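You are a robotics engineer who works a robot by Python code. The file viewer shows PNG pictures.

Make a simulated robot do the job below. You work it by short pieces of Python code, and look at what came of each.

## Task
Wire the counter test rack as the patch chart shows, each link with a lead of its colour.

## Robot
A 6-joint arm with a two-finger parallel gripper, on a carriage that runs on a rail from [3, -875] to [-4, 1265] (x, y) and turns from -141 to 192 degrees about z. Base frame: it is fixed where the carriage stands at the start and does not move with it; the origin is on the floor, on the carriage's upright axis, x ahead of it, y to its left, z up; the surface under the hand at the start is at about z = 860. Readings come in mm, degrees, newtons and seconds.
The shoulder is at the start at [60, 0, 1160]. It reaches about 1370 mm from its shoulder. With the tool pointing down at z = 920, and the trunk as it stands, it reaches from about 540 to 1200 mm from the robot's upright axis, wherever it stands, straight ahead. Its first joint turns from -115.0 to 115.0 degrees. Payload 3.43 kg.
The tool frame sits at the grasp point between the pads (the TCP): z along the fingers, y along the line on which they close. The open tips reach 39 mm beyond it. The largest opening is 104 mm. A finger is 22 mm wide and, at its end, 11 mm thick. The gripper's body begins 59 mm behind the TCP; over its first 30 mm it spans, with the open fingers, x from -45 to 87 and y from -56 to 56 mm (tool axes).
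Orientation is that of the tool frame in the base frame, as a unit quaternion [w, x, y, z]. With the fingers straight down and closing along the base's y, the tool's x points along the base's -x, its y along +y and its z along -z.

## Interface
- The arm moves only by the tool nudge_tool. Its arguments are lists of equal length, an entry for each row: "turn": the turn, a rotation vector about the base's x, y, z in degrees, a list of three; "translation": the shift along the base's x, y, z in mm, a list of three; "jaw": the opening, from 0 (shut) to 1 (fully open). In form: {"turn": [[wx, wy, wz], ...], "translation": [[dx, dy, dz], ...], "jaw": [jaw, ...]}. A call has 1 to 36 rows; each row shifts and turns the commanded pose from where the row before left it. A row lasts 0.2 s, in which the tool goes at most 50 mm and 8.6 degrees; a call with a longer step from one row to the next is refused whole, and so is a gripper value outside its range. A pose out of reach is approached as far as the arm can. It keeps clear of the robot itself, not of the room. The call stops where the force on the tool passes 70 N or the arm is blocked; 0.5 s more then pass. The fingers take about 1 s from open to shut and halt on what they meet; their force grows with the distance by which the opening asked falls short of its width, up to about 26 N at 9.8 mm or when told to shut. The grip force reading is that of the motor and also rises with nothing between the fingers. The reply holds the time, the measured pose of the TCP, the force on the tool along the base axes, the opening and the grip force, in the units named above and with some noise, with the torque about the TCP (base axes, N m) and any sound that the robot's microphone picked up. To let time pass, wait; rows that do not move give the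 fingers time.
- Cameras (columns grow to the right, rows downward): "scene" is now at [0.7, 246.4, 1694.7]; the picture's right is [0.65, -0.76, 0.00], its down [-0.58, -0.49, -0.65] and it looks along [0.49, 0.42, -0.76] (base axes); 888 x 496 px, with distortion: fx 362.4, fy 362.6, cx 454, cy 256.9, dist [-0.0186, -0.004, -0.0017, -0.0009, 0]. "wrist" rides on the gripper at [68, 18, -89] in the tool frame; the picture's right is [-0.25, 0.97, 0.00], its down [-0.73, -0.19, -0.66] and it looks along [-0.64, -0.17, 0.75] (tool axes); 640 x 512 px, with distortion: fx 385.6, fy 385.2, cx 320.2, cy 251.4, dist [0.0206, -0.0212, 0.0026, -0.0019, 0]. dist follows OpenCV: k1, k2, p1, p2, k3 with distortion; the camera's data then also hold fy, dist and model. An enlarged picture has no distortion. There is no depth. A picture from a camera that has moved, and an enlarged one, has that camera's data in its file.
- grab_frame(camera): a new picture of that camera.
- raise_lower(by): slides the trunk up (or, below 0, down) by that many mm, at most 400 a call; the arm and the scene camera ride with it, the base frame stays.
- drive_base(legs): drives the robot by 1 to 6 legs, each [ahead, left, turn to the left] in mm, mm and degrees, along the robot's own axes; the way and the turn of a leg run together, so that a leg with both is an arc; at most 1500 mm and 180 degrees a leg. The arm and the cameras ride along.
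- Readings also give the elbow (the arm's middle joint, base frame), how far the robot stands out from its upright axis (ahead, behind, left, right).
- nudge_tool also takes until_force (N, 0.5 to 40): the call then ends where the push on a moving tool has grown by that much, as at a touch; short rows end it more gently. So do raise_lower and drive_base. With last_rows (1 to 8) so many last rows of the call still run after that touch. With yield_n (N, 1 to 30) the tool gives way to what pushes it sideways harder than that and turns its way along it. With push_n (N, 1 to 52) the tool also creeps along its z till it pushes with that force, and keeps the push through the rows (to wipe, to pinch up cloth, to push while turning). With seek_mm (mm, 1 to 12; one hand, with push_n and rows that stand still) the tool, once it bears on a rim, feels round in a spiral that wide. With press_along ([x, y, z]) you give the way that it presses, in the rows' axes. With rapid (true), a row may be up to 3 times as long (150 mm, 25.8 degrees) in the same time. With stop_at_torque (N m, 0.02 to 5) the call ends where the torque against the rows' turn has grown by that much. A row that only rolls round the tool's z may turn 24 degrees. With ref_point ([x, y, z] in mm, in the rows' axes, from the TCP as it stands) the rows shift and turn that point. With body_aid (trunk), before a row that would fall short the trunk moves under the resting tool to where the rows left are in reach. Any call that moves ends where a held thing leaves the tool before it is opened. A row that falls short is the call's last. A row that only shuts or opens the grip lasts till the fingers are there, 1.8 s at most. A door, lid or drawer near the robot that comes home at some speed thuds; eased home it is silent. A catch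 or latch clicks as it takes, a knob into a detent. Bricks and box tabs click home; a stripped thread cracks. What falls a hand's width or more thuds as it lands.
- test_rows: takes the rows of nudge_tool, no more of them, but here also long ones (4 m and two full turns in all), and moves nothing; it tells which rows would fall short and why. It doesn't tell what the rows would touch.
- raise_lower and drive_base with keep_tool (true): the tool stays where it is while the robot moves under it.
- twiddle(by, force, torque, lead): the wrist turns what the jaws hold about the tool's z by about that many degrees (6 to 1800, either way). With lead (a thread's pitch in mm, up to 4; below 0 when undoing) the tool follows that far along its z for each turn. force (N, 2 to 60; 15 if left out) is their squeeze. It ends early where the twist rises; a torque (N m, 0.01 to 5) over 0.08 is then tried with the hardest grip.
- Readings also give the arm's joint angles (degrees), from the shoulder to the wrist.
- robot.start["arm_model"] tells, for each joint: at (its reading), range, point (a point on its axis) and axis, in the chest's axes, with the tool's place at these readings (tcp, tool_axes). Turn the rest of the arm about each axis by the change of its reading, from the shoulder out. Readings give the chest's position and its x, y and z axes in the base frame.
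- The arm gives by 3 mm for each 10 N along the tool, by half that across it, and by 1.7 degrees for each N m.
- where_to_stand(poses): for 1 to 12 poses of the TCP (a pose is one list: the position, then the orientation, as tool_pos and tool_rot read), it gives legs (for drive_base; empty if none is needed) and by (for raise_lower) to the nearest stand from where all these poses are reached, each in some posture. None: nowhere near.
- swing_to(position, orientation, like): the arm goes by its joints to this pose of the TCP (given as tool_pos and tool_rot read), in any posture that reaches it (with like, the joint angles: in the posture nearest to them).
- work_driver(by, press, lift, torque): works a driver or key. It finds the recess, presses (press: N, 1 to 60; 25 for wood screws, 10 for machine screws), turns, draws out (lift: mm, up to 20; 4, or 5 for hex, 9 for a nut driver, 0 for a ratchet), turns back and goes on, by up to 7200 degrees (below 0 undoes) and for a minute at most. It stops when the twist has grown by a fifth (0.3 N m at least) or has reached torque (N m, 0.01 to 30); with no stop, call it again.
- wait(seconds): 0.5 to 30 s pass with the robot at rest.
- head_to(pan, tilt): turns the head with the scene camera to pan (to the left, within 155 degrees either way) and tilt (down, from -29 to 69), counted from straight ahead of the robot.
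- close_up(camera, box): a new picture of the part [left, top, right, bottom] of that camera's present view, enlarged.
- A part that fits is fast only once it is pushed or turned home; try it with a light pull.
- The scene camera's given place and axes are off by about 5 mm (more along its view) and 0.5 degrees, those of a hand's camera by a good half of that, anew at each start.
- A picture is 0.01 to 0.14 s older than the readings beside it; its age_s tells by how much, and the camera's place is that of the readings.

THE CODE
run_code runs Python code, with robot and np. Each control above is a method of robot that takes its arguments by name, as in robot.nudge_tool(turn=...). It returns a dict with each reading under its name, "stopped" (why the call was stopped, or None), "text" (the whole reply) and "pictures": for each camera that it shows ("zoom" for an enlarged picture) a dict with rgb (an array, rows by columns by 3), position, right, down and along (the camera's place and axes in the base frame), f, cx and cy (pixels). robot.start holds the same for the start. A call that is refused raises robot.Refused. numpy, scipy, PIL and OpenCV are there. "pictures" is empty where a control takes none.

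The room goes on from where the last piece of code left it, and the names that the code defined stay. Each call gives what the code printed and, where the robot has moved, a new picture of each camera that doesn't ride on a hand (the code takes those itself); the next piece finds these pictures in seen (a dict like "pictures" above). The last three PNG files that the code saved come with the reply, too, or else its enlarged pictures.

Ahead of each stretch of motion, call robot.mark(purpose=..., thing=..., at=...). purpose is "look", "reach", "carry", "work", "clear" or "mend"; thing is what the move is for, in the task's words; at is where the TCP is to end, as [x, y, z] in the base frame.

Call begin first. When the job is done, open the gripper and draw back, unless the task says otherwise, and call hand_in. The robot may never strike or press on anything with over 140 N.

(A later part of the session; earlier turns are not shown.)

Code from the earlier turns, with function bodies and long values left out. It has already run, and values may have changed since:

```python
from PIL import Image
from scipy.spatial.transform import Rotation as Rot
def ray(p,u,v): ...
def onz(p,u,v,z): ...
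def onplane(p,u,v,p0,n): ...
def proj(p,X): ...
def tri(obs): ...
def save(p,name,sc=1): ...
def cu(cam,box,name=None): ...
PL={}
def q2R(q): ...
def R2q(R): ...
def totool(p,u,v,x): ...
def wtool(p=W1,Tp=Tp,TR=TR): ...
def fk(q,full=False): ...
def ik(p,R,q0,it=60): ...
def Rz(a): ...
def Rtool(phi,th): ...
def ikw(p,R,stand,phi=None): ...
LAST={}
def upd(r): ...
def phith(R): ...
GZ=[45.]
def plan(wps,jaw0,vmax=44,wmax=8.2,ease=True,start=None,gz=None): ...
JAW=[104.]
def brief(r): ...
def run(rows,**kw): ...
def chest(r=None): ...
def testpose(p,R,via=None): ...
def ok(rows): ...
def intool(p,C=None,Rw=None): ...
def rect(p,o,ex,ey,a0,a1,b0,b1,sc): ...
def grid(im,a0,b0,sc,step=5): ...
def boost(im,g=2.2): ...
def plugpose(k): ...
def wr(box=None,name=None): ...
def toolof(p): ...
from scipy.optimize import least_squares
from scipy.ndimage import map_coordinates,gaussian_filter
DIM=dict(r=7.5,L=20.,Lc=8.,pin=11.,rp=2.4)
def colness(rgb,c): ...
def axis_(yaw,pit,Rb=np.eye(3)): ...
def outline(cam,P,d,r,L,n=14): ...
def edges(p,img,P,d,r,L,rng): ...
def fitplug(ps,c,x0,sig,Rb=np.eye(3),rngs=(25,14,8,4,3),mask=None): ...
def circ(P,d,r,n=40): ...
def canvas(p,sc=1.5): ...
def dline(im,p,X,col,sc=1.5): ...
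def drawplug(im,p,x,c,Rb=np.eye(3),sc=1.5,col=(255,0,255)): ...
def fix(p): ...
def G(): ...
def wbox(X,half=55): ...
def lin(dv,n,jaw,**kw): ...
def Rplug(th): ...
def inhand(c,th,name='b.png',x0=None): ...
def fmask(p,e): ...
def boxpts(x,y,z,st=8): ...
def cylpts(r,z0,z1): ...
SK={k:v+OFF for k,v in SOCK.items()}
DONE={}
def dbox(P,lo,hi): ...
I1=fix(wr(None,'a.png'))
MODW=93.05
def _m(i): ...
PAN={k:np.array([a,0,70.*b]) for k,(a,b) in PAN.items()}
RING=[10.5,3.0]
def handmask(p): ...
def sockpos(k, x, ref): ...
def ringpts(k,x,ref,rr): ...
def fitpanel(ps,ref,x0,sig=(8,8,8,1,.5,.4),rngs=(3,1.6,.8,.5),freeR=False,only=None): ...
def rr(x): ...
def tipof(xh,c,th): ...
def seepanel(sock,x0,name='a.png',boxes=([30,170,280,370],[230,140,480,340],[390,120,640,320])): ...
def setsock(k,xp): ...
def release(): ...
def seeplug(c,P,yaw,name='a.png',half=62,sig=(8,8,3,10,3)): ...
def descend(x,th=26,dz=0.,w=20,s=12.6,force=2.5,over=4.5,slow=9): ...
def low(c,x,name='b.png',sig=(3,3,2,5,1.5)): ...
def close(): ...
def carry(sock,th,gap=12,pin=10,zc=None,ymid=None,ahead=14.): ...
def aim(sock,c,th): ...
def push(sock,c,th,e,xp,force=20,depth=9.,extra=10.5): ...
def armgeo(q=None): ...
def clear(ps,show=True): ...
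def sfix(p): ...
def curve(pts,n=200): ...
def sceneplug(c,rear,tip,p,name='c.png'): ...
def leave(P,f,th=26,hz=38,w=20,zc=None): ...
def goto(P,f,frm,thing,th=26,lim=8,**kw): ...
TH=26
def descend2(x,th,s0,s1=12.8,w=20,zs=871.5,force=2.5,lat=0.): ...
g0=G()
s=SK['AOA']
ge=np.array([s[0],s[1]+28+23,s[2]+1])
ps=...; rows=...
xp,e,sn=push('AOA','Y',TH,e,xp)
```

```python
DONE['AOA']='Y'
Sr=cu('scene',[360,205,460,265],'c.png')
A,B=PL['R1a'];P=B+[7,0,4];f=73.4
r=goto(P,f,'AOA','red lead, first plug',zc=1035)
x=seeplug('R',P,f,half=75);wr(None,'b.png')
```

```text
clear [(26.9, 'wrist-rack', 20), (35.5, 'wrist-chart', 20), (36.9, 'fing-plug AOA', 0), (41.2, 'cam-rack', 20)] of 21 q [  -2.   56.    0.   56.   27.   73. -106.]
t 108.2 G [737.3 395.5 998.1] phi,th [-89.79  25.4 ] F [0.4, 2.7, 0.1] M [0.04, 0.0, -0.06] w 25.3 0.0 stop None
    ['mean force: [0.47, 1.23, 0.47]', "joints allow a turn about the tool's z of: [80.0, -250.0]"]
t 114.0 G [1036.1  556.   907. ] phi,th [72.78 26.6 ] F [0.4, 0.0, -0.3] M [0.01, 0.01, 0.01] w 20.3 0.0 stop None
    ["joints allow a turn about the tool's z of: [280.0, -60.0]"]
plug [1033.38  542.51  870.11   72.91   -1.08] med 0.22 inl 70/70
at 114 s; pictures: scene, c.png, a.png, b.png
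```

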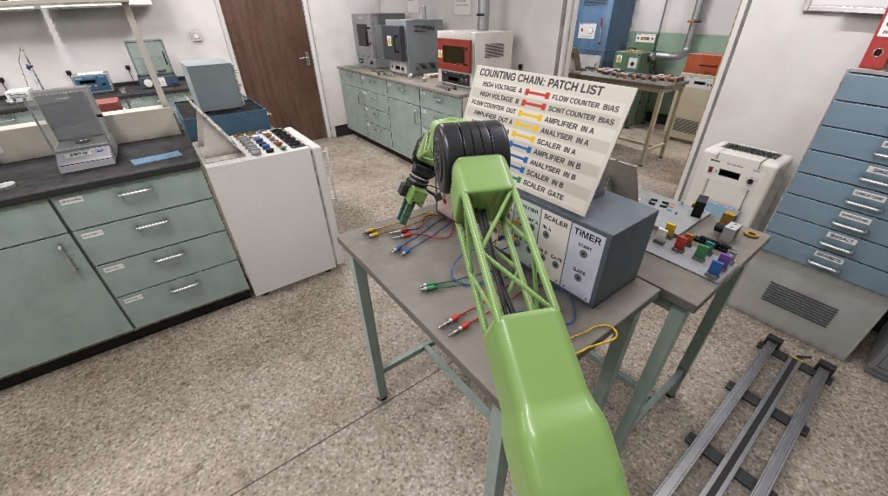

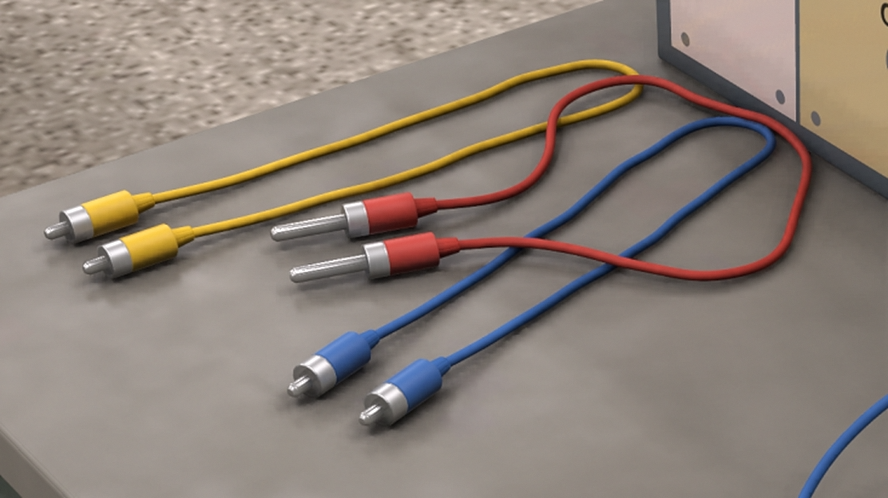

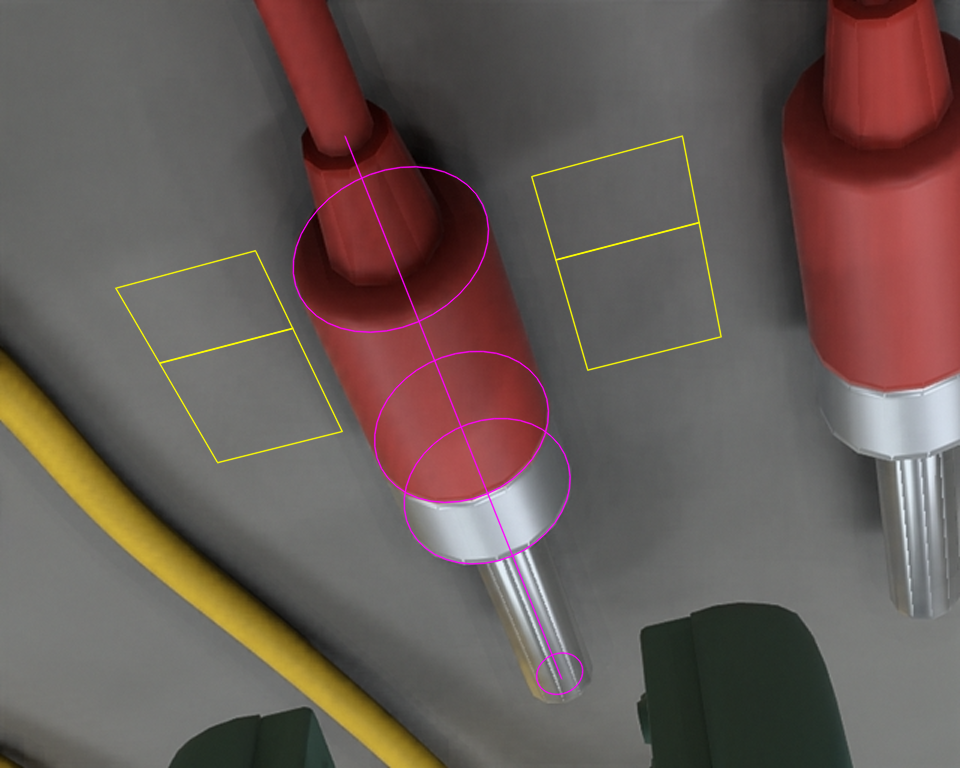

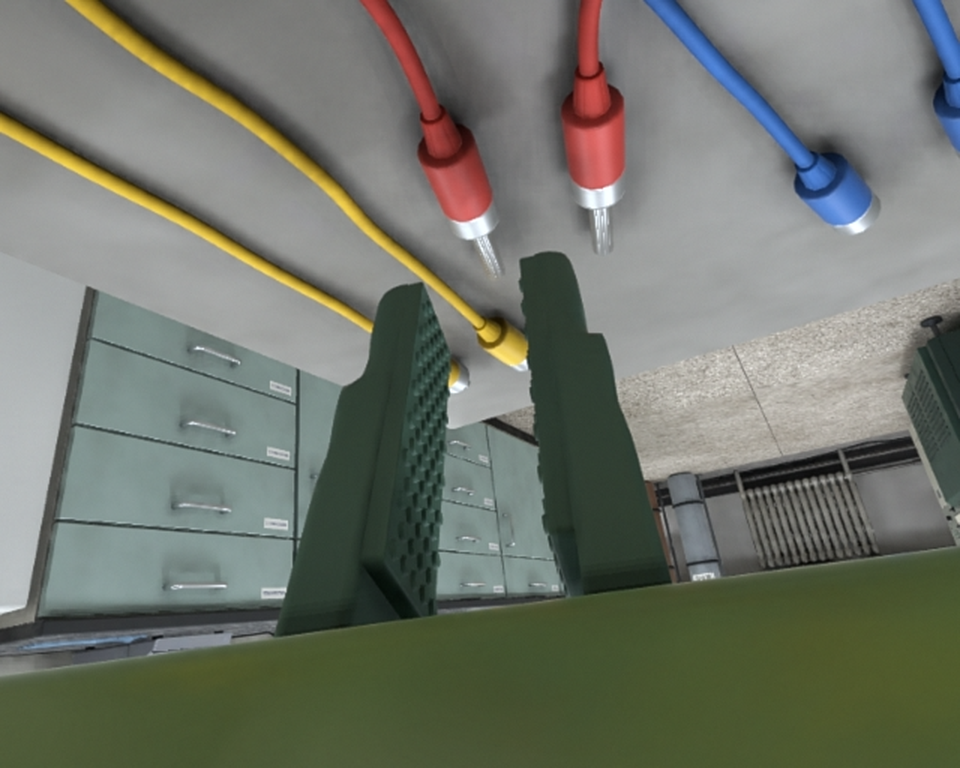

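```python
def descend(x,th=26,w=20,s=12.3,force=2.5,over=4.5,slow=6):
    d=axis_(x[3],0);g=x[:3]+s*d;g[2]=869.7
    rows,ps=plan([(g+[0,0,18],x[3],th,w),(g+[0,0,slow],x[3],th,w)],JAW[0],vmax=5,wmax=2,ease=False)
    n=int(round((slow+over)/1.4))
    for i in range(n):
        rows['turn'].append([0,0,0]);rows['translation'].append([0,0,-(slow+over)/n]);rows['jaw'].append(w/104)
    assert clear(ps+[(ps[-1][0]-[0,0,slow],ps[-1][1])])>6;ok(rows)
    return run(rows,until_force=force)
def grasp(c,x,th=26,**kw):
    descend(x,th,**kw);x2=low(c,x)
    f,t=phith(LAST['R']);rel=Rz(f).T@(x2[:3]-G())
    assert -15<rel[0]<-9.5 and abs(rel[1])<3 and rel[2]>-1.3,rel
    close();return inhand(c,th,None)
TH=26
xh0=grasp('R',x)
rows,ps=carry('HVB',TH,pin=31,ahead=15,zc=940)
assert clear(ps)>8;ok(rows)
robot.mark(purpose='carry',thing='red lead to HIGH VOLTAGE B',at=[float(v) for v in ps[-1][0]])
r=run(rows)
def tipof(xh,c,th):
    Rb=Rplug(th);d=axis_(xh[3],xh[4],Rb);Lt=DIM['L']+DIM['Lc']+(DIM['pin'] if c!='R' else 31)
    return LAST['p']+LAST['R']@(xh[:3]+Lt*d),LAST['R']@d
xh,xp,e=aim('HVB','R',TH);Sg=cu('scene',[360,185,480,275],'c.png')
```

```text
clear [(12.3, 'wrist-rack', 7), (24.0, 'wrist-chart', 6), (37.6, 'cam-rack', 6), (47.7, 'fore-rack', 7)] of 8 q [  -1.   58.    0.   57.   27.   71. -107.]
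t 117.0 G [1037.3  554.6  869.8] phi,th [73.33 26.06] F [0.3, -0.1, -0.1] M [0.0, -0.01, 0.01] w 20.3 0.1 stop stopped in row 13: the force on the tool changed by as much as was asked; the commanded pose now lies on the row's line, as far along as the tool got
    ["joints allow a turn about the tool's z of: [280.0, -60.0]", "stopped in row 13: the force on the tool changed by as much as was asked; the commanded pose now lies on the row's line, as far along as the tool got"]
plug [1032.8   542.55  869.84   72.84   -1.34] rel [-12.84   0.86   0.05] med 0.24 inl 66/66
t 118.2 G [1037.2  554.8  869.7] phi,th [73.33 26.06] F [-0.1, -0.5, 0.1] M [0.02, 0.02, -0.01] w 13.9 26.2 stop None
    ['mean force: [-0.04, -0.23, 0.49]', "joints allow a turn about the tool's z of: [280.0, -60.0]"]
in hand: rear at [-13.22  -0.13   0.23] yaw,pitch [-0.2  -1.43] med 0.45 inl 39/43
clear [(22.3, 'wrist-rack', 0), (33.4, 'wrist-chart', 0), (45.3, 'cam-rack', 0), (47.2, 'fing-rack', 21)] of 22 q [ -6.  56.   0.  55. -28.  63.  82.]
t 123.0 G [1038.9  439.2  926.6] phi,th [-90.01  25.81] F [0.2, -0.8, 0.6] M [0.02, 0.01, 0.01] w 13.9 25.9 stop None
    ["joints allow a turn about the tool's z of: [90.0, -250.0]"]
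in hand: rear at [-12.57  -0.3   -0.77] yaw,pitch [ 0.38 -1.53] med 0.36 inl 29/30
panel [1040.12  380.43  924.44    0.14    0.26   -0.21] [('FO', 6, 0.32), ('HVB', 5, 0.07)]
socket - tip [  1.12 -12.83   0.36] dir [ 0.007 -1.    -0.03 ]
at 123 s; pictures: scene, b.png, a.png, c.png
```

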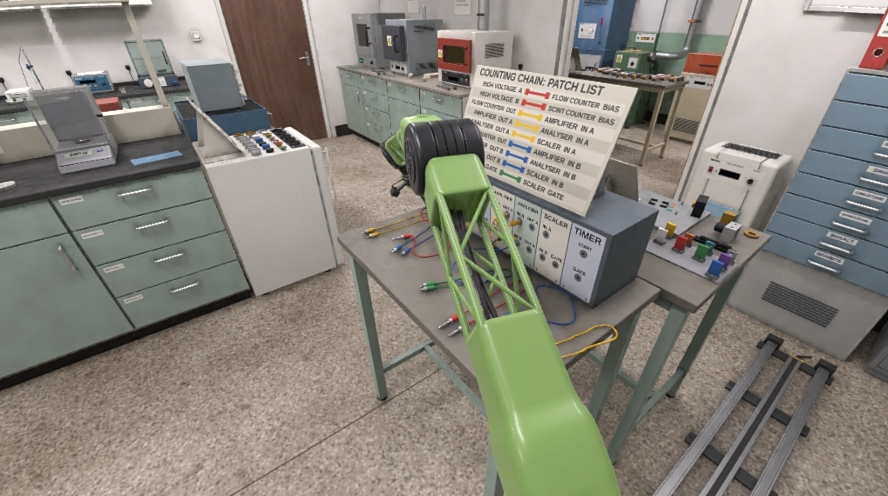

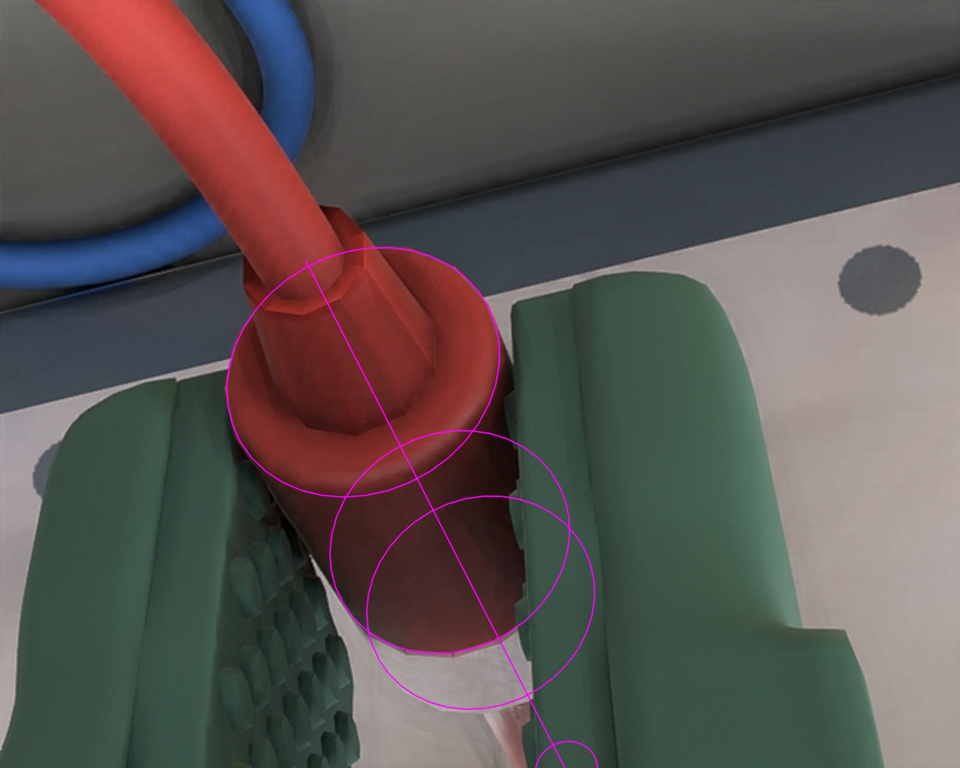

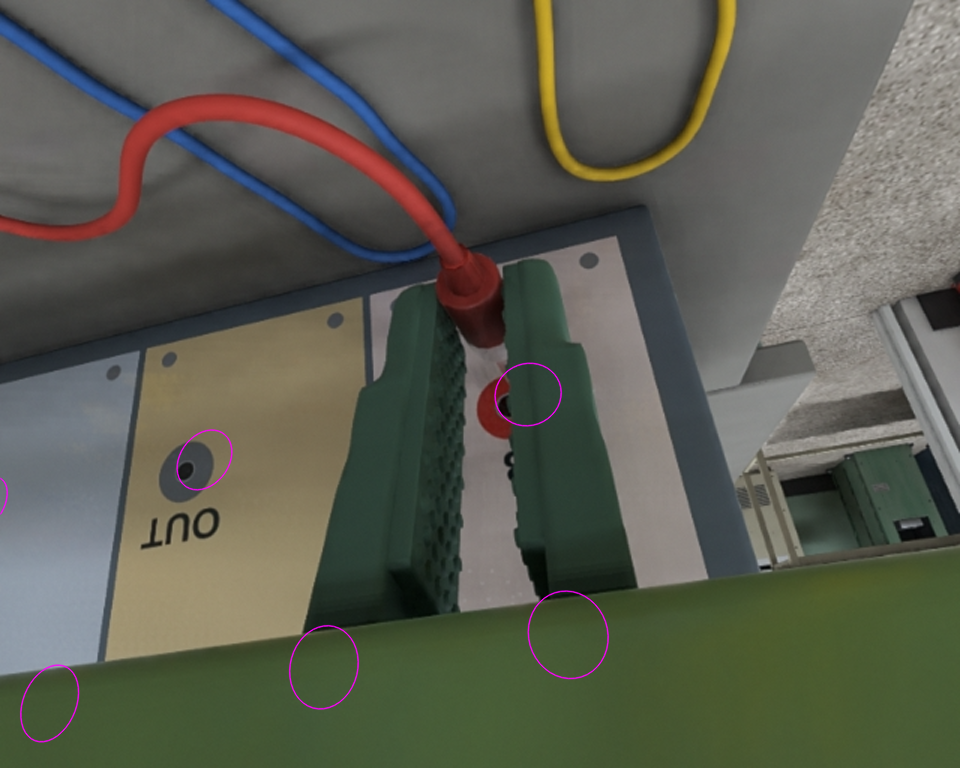

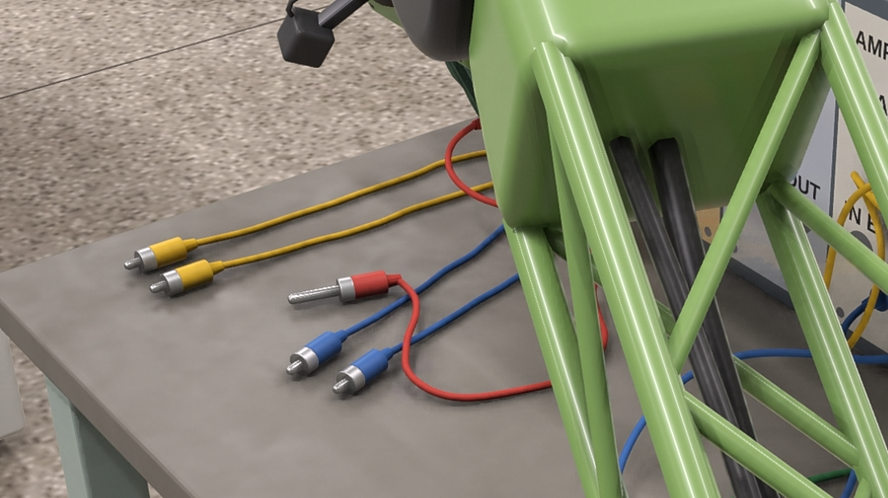

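```python
c15=lambda u,v:((u+.5)/1.5-.5,(v+.5)/1.5-.5)
for uv in [(48,386),(102,374),(265,337),(328,323),(588,265),(810,215),(896,196)]:
    X=onplane(I1,*c15(*uv),[0,380.27,0],[0,1,0]);xx=X[0]-688.74+PAN['NIB'][0]
    print(X.round(1),'rel module',round((xx-1039+MODW/2)%MODW-MODW/2,2),'dz',round(X[2]-927.08+(X[0]-688.7)*.0042,2))
Wn=fix(wr())
for n,uv in dict(FO=(186,470),HVB=(507,405),s1=(589,260),s2=(335,320),s3=(169,359),s4=(113,372)).items():
    print(n,onplane(Wn,*c15(*uv),[0,380.4,0],[0,1,0]).round(1))
```

```text
[516.2 380.3 882.3] rel module 35.88 dz -45.55
[540.3 380.3 882.2] rel module -33.08 dz -45.5
[608.  380.3 881.6] rel module 34.59 dz -45.84
[632.5 380.3 881.4] rel module -33.96 dz -45.87
[724.9 380.3 880.9] rel module -34.61 dz -46.04
[793.6 380.3 880.3] rel module 34.11 dz -46.37
[818.2 380.3 880.1] rel module -34.33 dz -46.45
FO [918.3 380.4 927.9]
HVB [1033.1  380.4  927. ]
s1 [1068.3  380.4  880.7]
s2 [974.8 380.4 881.4]
s3 [906.2 380.4 881.9]
s4 [881.6 380.4 881.9]
at 123 s; pictures: none, as the robot has not moved
```

```python
SCR={}
for i in range(7):
    for sg in(1,-1): SCR['s%d%s'%(i,'+-'[sg<0])]=np.array([_m(i)+sg*34.3,0,-45.9])
FEAT=dict(PAN);FEAT.update(SCR)
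def sockpos(k,x,ref):
    R=Rot.from_euler('zyx',x[3:6],degrees=True).as_matrix()
    return x[:3]+R@(FEAT[k]-FEAT[ref]),R
AA=np.linspace(0,2*np.pi,40,endpoint=False)
def ringpts(k,x,ref,rr):
    c,R=sockpos(k,x,ref)
    if k in SCR: rr=3.0
    return c,c+rr*(np.cos(AA)[:,None]*R[:,0]+np.sin(AA)[:,None]*R[:,2])
def lumi(p): return p['rgb'][...,1].astype(float)*.6+p['rgb'][...,2]*.4
def coarse(p,ref,x0,R_=12):
    L=gaussian_filter(lumi(p),.7);m=handmask(dict(p));H,Wd=L.shape
    ins=[];out=[]
    for k in FEAT:
        c,X=ringpts(k,x0,ref,RING[0])
        v=c-p['position']
        if v@p['along']<0.55*np.linalg.norm(v): continue
        u=(X-c)/np.linalg.norm(X-c,axis=1)[:,None];st=3 if k in SCR else 1
        ins.append((X-1.1*u)[::st]);out.append((X+1.1*u)[::st])
    ins=np.vstack(ins);out=np.vstack(out);best=(-1e9,None)
    for dx in np.arange(-R_,R_+.1,1):
        for dz in np.arange(-R_,R_+.1,1):
            a=proj(p,ins+[dx,0,dz]);b=proj(p,out+[dx,0,dz])
            g=(b[:,0]>1)&(b[:,0]<Wd-2)&(b[:,1]>1)&(b[:,1]<H-2)&(a[:,0]>1)&(a[:,0]<Wd-2)&(a[:,1]>1)&(a[:,1]<H-2)
            a=np.round(a[g]).astype(int);b=np.round(b[g]).astype(int);g=(m[a[:,1],a[:,0]]==0)&(m[b[:,1],b[:,0]]==0)
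            s=np.clip(L[b[g,1],b[g,0]]-L[a[g,1],a[g,0]],-25,25).sum()
            if s>best[0]: best=(s,dx,dz)
    x=np.array(x0,float);x[0]+=best[1];x[2]+=best[2];return x
def fitpanel(ps,ref,x0,sig=(8,8,8,.8,.4,.3),rngs=(2,1.2,.7,.5)):
    x=np.array(x0,float);x0=np.r_[x[:3],.25,.25,-.1];sig=np.array(sig)
    lum=[gaussian_filter(lumi(p),.7) for p in ps];ms=[handmask(p) for p in ps]
    for it,rng in enumerate(rngs):
        E=[]
        for p,L,m in zip(ps,lum,ms):
            H,Wd=L.shape
            for k in FEAT:
                for j in ((0,1) if (it>0 and k not in DONE and k in PAN) else (0,)):
                    c,X=ringpts(k,x,ref,RING[j]);v=c-p['position']
                    if v@p['along']<0.55*np.linalg.norm(v): continue
                    uv=proj(p,X);cc=proj(p,c)
                    if not(-40<cc[0]<Wd+40 and -40<cc[1]<H+40): continue
                    t=np.roll(uv,-1,0)-np.roll(uv,1,0);n=np.stack([t[:,1],-t[:,0]],1);n/=np.linalg.norm(n,axis=1)[:,None];n*=np.sign(((uv-cc)*n).sum(1))[:,None]
                    ppm=np.linalg.norm(uv-cc,axis=1).mean()/np.linalg.norm(X[0]-c);R_=max(2,(rng if j==0 else min(rng,.7))*ppm)
                    s=np.arange(-R_-1,R_+1.01,.25);Q=uv[:,None]+n[:,None]*s[None,:,None]
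                    v=map_coordinates(L,[Q[...,1],Q[...,0]],order=1,mode='nearest');g=v[:,8:]-v[:,:-8]
                    i=np.argmax(g,1);gs=g[np.arange(40),i];e=uv+n*s[4:-4][i][:,None]
                    good=(gs>(12 if j==0 else 8))&(e[:,0]>2)&(e[:,0]<Wd-3)&(e[:,1]>2)&(e[:,1]<H-3)
                    ii=np.clip(np.round(e).astype(int),0,[Wd-1,H-1]);good&=m[ii[:,1],ii[:,0]]==0
                    if k in SCR: good[1::2]=False
                    if good.sum()>=5: E.append((p,k,j,e,n,good,ppm))
        def res(x,pri=True):
            o=[(((proj(p,ringpts(k,x,ref,RING[j])[1])-e)*n).sum(1)/ppm)[g] for p,k,j,e,n,g,ppm in E]
            if not pri: return o
            o=np.concatenate(o);sc=max(.15,rng/4)
            return np.r_[np.sign(o)*np.sqrt(np.log1p((o/sc)**2)),(x-x0)/sig*2]
        x=least_squares(res,x,x_scale=np.minimum(sig,1)).x
    o=res(x,False)
    return x,[(k,j,int(g.sum()),round(float(np.median(np.abs(r_))),2)) for (p,k,j,e,n,g,ppm),r_ in zip(E,o)]
def seepanel(sock,x0,name='a.png',boxes=([30,150,290,358],[210,120,470,328],[380,100,640,308]),co=True):
    p=fix(wr());x0=np.array(x0[:6],float)
    if co: x0=coarse(p,sock,x0)
    PZ=[fix(wr(list(b))) for b in boxes]
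    xp,inf=fitpanel(PZ,sock,x0)
    print('panel',xp[:6].round(2),' '.join('%s:%d/%.2f'%(k,n,m) for k,j,n,m in inf if j==0))
    im=canvas(p)
    for k in FEAT:
        c,X=ringpts(k,xp,sock,RING[0]);v=c-p['position']
        if v@p['along']>0.62*np.linalg.norm(v): dline(im,p,np.vstack([X,X[:1]]),(255,0,255))
    if name: Image.fromarray(im).save(name)
    return xp[:6]
xh,xp,e=aim('HVB','R',TH)
pz=wr([290,215,370,295]);p=fix(pz);im=canvas(p)
for rr in RING: X=ringpts('HVB',xp,'HVB',rr)[1];dline(im,p,np.vstack([X,X[:1]]),(255,0,255))
tip,d=tipof(xh,'R',TH)
for t in(1.5,10,20,31): dline(im,p,circ(tip-t*d,d,2.9),(0,255,255))
Image.fromarray(im).save('c.png')
```

```text
in hand: rear at [-12.5   -0.31  -0.82] yaw,pitch [ 0.6  -1.36] med 0.51 inl 30/32
panel [1034.01  382.07  928.27    0.52    0.09   -0.  ] FO:40/0.13 s1+:20/0.17 s1-:20/0.16 s2+:20/0.19 HVB:18/0.05 s0+:20/0.15 s1+:20/0.18 s0+:20/0.16
socket - tip [ -5.19 -11.11   4.07] dir [ 0.01  -1.    -0.027]
at 123 s; pictures: b.png, a.png, c.png
```

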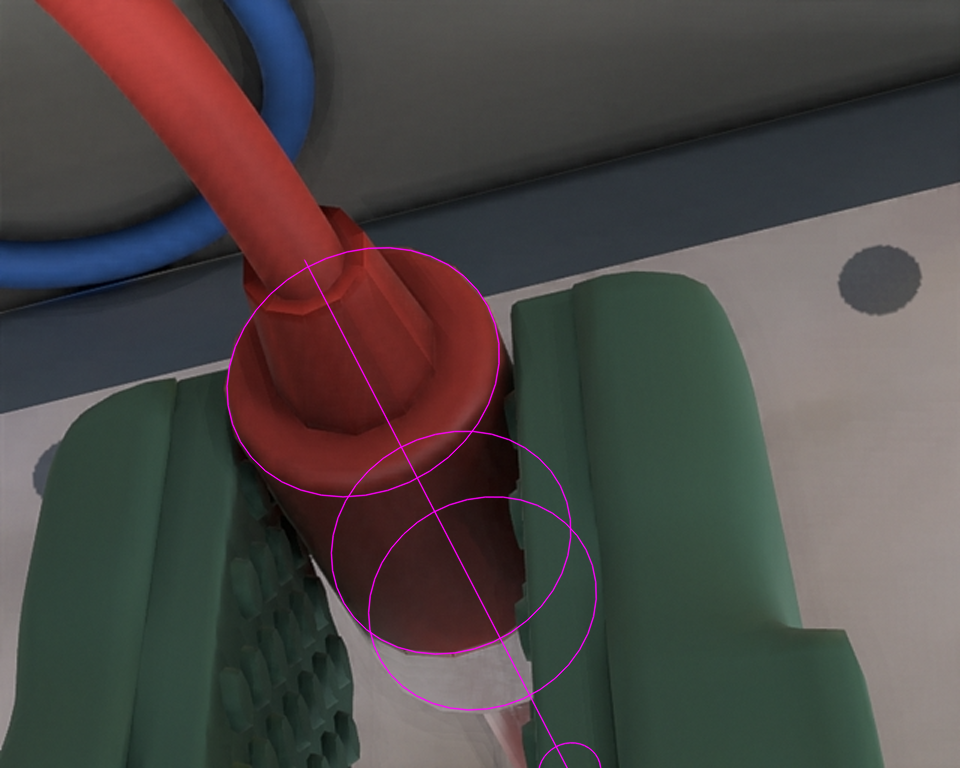

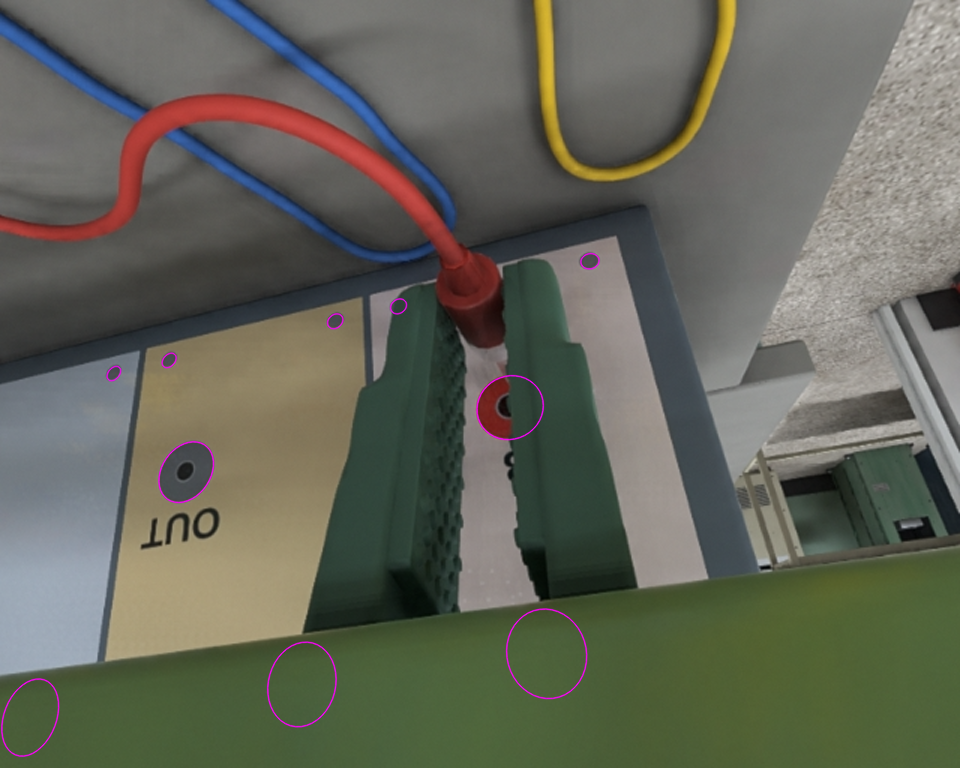

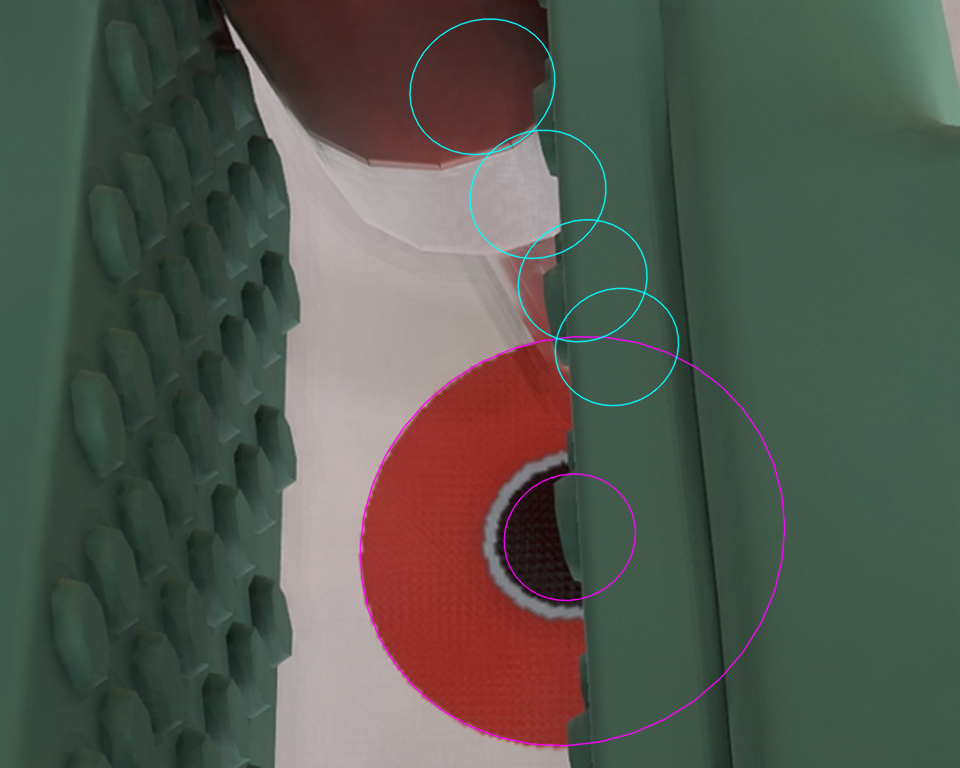

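```python
def inhand(c,th,name='b.png',x0=None):
    Rb=Rplug(th)
    P0=np.array([0,0,GZ[0]])+Rb@np.array([-12.6,-.25,-.2])
    x0=[*P0,-.3,-.7,DIM['r'],DIM['L']] if x0 is None else x0
    p=intool(wr([255,130,405,250]))
    x,inf=fitplug(p,c,x0,[4,.3,3,.15,2.5,.001,.001],Rb=Rb,mask=fmask)
    im=canvas(p);drawplug(im,p,x,c,Rb)
    if name: Image.fromarray(im).save(name)
    print('in hand: rear at',(Rb.T@(x[:3]-[0,0,GZ[0]])).round(2),'yaw,pitch',x[3:5].round(2),'med %.2f inl %d/%d'%(inf['med'],inf['inl'],inf['n']))
    return x
xh=inhand('R',TH);tip,d=tipof(xh,'R',TH);e=xp[:3]-tip;print(e,d)
def align(tip,d,e,gap,dpit=None,n=3):
    # turn about the tip so that the plug is level and square, and bring the tip to gap before the hole
    want=np.array([.006,-1,-.006]);want/=np.linalg.norm(want)
    rv=np.cross(d,want);Rr=Rot.from_rotvec(rv).as_matrix()
    newp=tip+e+[0,gap,0]+Rr@(LAST['p']-tip);dv=newp-LAST['p']
    tr=[dv*[.55,.35,.55],dv*[.4,.4,.4],dv*[.05,.25,.05]];tu=[np.degrees(rv)*k for k in(.55,.4,.05)]
    return [[float(v) for v in t] for t in tr],[[float(v) for v in t] for t in tu]
tr,tu=align(tip,d,e,4);print(tr,tu)
robot.mark(purpose='work',thing='plug red lead into HIGH VOLTAGE B',at=[float(v) for v in LAST['p']+e+[0,-30,0]])
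r=run(dict(turn=tu,translation=tr,jaw=[0]*3))
SK['HVB']=xp[:3].copy()
xh,xp,e=aim('HVB','R',TH)
def pinview(sock,c,xh,xp,name='c.png'):
    p=fix(wr([290,205,370,285]));im=canvas(p)
    for rr in RING: X=ringpts(sock,xp,sock,rr)[1];dline(im,p,np.vstack([X,X[:1]]),(255,0,255))
    tip,d=tipof(xh,c,TH)
    for t in(1.5,10,20,31): dline(im,p,circ(tip-t*d,d,2.9),(0,255,255))
    Image.fromarray(im).save(name)
pinview('HVB','R',xh,xp)
```

```text
in hand: rear at [-12.23  -0.34  -1.05] yaw,pitch [-0.28 -1.23] med 0.47 inl 31/32
[ -4.272 -10.83    4.177] [-0.005 -1.    -0.025]
[[-2.676252849840387, -2.2664666184586704, 1.7324537765159278], [-1.9463657089748267, -2.590247563952767, 1.2599663829206749], [-0.24329571362185334, -1.618904727470479, 0.15749579786508436]] [[-0.592984084153518, -0.005605191428791481, 0.3412144873117288], [-0.43126115211164945, -0.004076502857302895, 0.2481559907721664], [-0.05390764401395618, -0.0005095628571628619, 0.0310194988465208]]
t 123.8 G [1035.1  432.7  928.2] phi,th [-89.45  26.82] F [-0.1, -0.4, -0.8] M [0.0, 0.0, 0.0] w 13.9 25.7 stop None
    ["joints allow a turn about the tool's z of: [90.0, -250.0]"]
in hand: rear at [-12.38  -0.3   -0.82] yaw,pitch [-0.28 -1.76] med 0.44 inl 28/29
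panel [1034.76  382.3   926.47    0.49    0.08    0.15] FO:40/0.11 s0-:11/0.20 s1+:20/0.21 s1-:20/0.17 s2+:20/0.14 HVB:11/0.06 s0+:20/0.19 s0-:11/0.20 s1+:20/0.21 s0+:20/0.17
socket - tip [-0.24 -4.24  0.23] dir [ 0.005 -1.    -0.016]
at 124 s; pictures: scene, b.png, a.png, c.png
```

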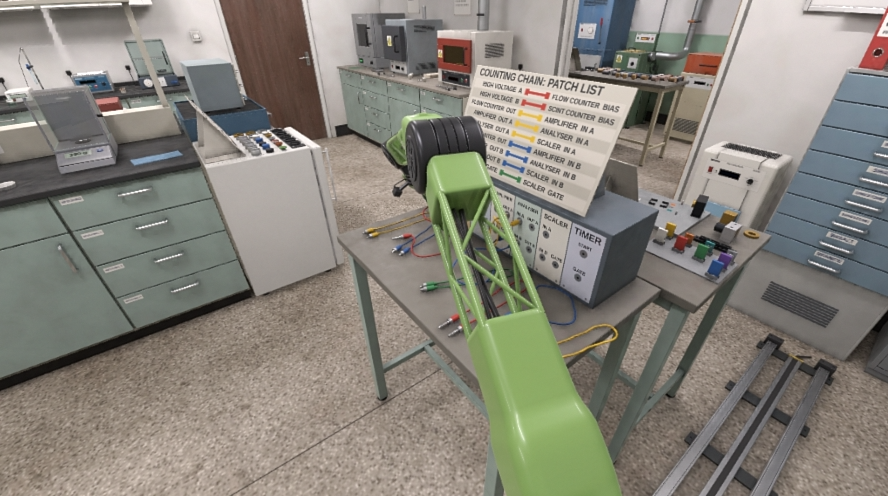

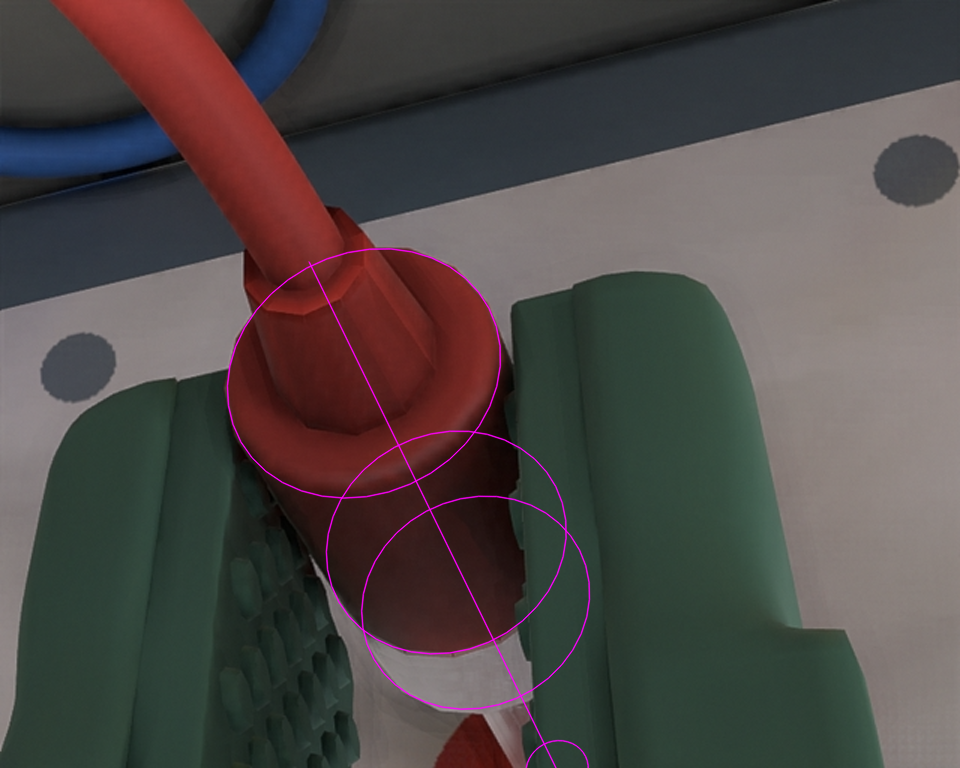

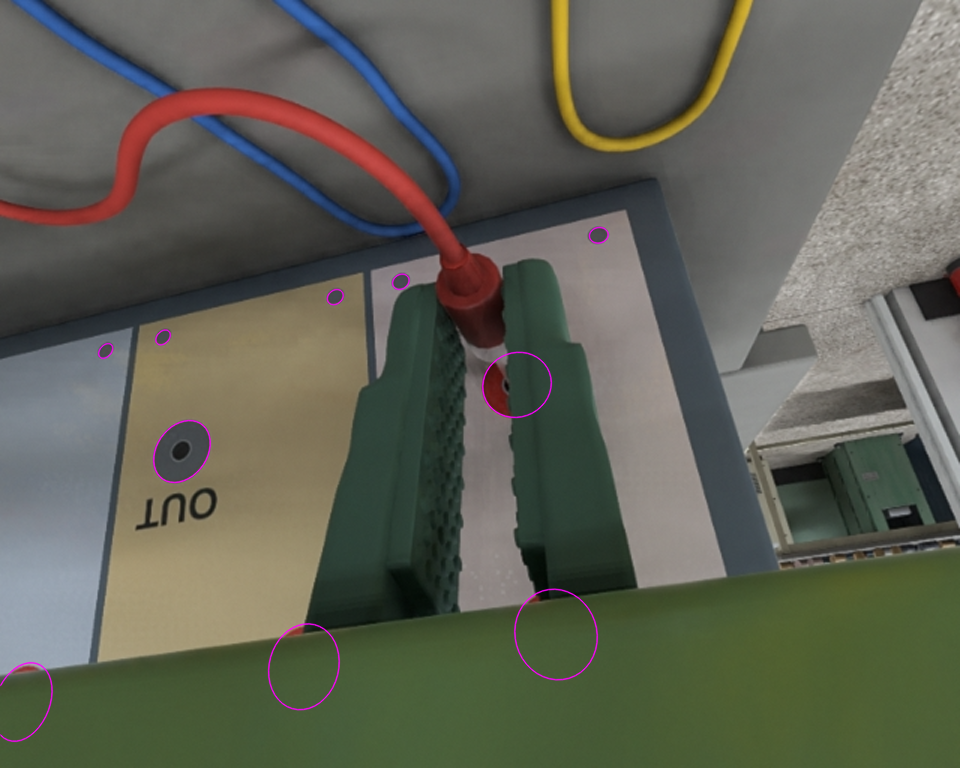

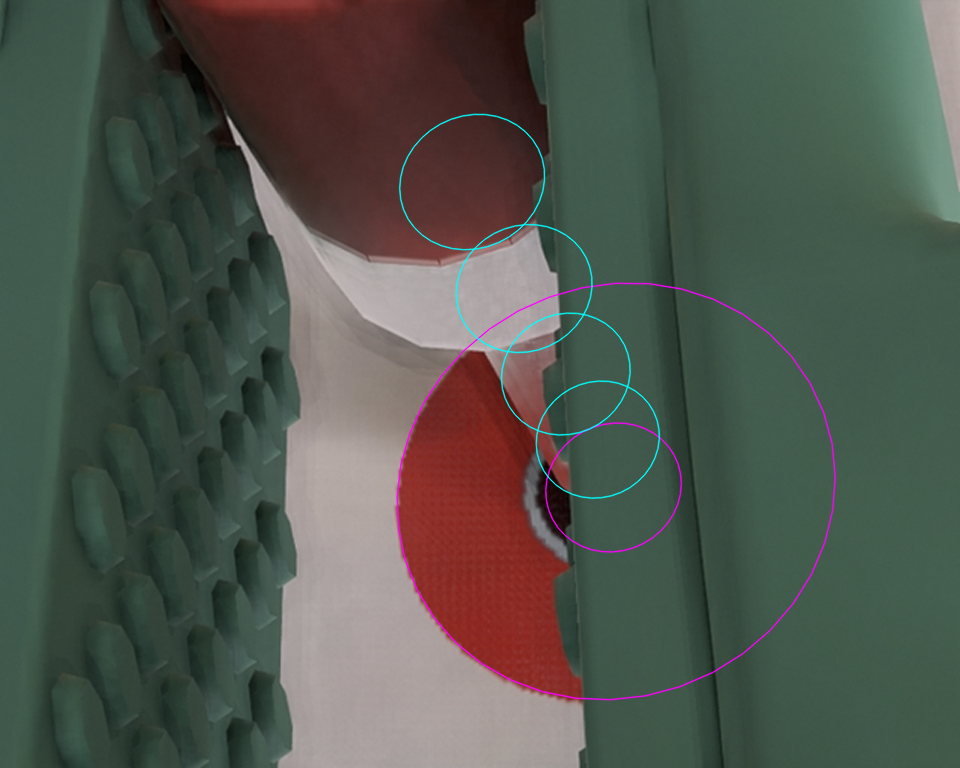

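```python
tr=[[-.2,-1.5,.3]]+[[.01,-1.6,0]]*5+[[.018,-3,0]]*9
p0=LAST['p'].copy()
r=run(dict(turn=[[0,0,0]]*len(tr),translation=tr,jaw=[0]*len(tr)),until_force=10)
print(LAST['p']-p0)
xh,xp,e=aim('HVB','R',TH)
```

```text
t 127.7 G [1034.6  407.   929. ] phi,th [-89.28  26.9 ] F [1.1, -1.3, -1.1] M [0.01, -0.08, 0.08] w 13.9 25.9 stop stopped in row 14: the force on the tool changed by as much as was asked; the commanded pose now lies on the row's line, as far along as the tool got
    ["joints allow a turn about the tool's z of: [90.0, -250.0]", "stopped in row 14: the force on the tool changed by as much as was asked; the commanded pose now lies on the row's line, as far along as the tool got"]
[ -0.6 -25.7   0.8]
in hand: rear at [-11.99  -0.35  -1.25] yaw,pitch [-0.33 -1.46] med 0.50 inl 39/39
panel [1034.46  382.1   926.97    0.46    0.13   -0.05] FO:40/0.10 s0-:20/0.16 s1+:20/0.17 s1-:20/0.16 s2+:9/0.37 HVB:7/0.05 s0+:11/0.16 s0-:20/0.16 s0+:20/0.12
socket - tip [-0.03 21.69 -0.02] dir [ 0.007 -1.    -0.01 ]
at 128 s; pictures: scene, b.png, a.png
```

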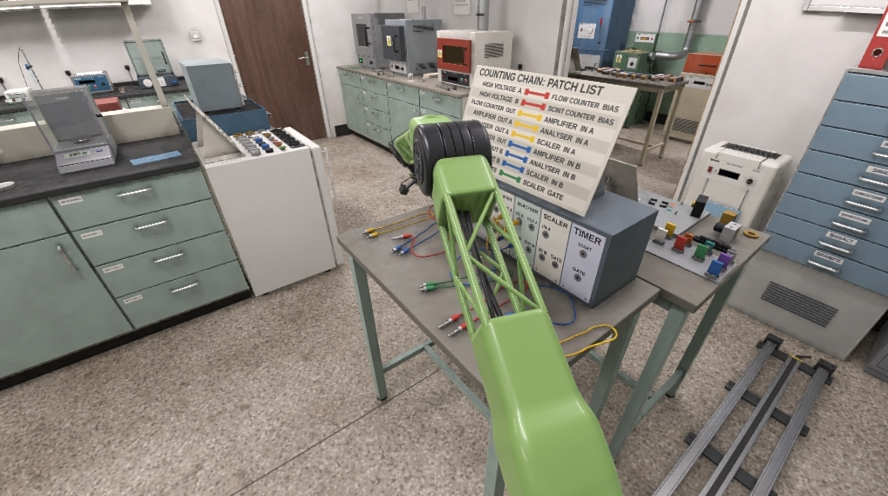

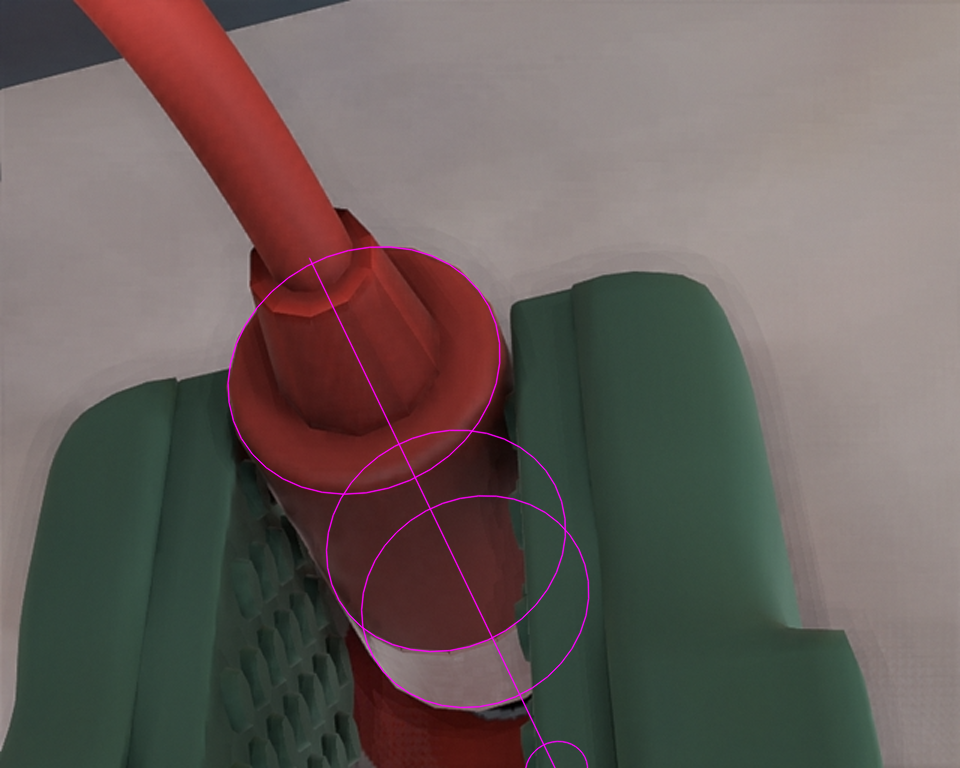

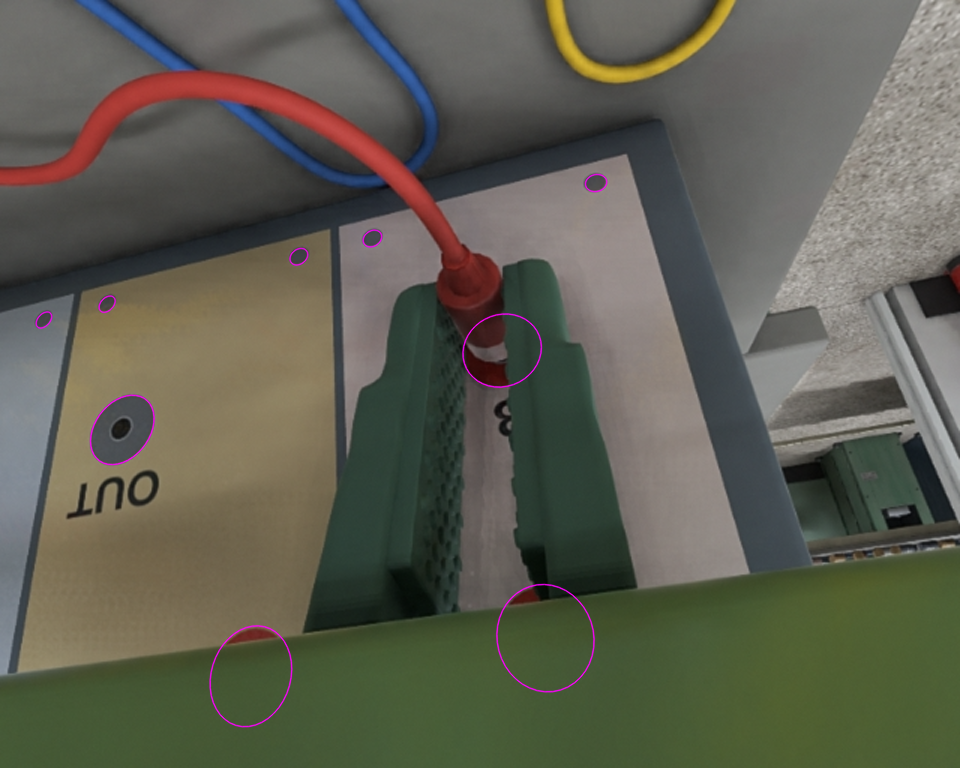

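```python
tr=[[.01,-1.7,0]]*12
p0=LAST['p'].copy()
r=run(dict(turn=[[0,0,0]]*len(tr),translation=tr,jaw=[0]*len(tr)),until_force=21)
print(LAST['p']-p0)
xh,xp,e=aim('HVB','R',TH);Sg=cu('scene',[360,205,460,275],'c.png')
```

```text
t 130.5 G [1034.8  399.7  928.9] phi,th [-89.22  26.32] F [2.9, 5.6, -3.1] M [0.2, -0.04, 0.08] w 13.9 25.9 stop stopped in row 11: the force on the tool changed by as much as was asked; the commanded pose now lies on the row's line, as far along as the tool got
    ["joints allow a turn about the tool's z of: [90.0, -250.0]", 'heard: snap', "stopped in row 11: the force on the tool changed by as much as was asked; the commanded pose now lies on the row's line, as far along as the tool got"]
[ 0.2 -7.5  0. ]
in hand: rear at [-12.03  -0.32  -1.19] yaw,pitch [-0.33 -1.74] med 0.42 inl 33/36
panel [1034.54  383.3   926.51    0.52    0.12   -0.02] FO:40/0.12 s0-:6/0.08 s1+:20/0.18 s1-:20/0.15 HVB:5/0.02 s0-:20/0.16 s0+:20/0.17
socket - tip [-0.2  30.16  0.29] dir [ 0.008 -1.    -0.025]
at 131 s; pictures: scene, b.png, a.png, c.png
```

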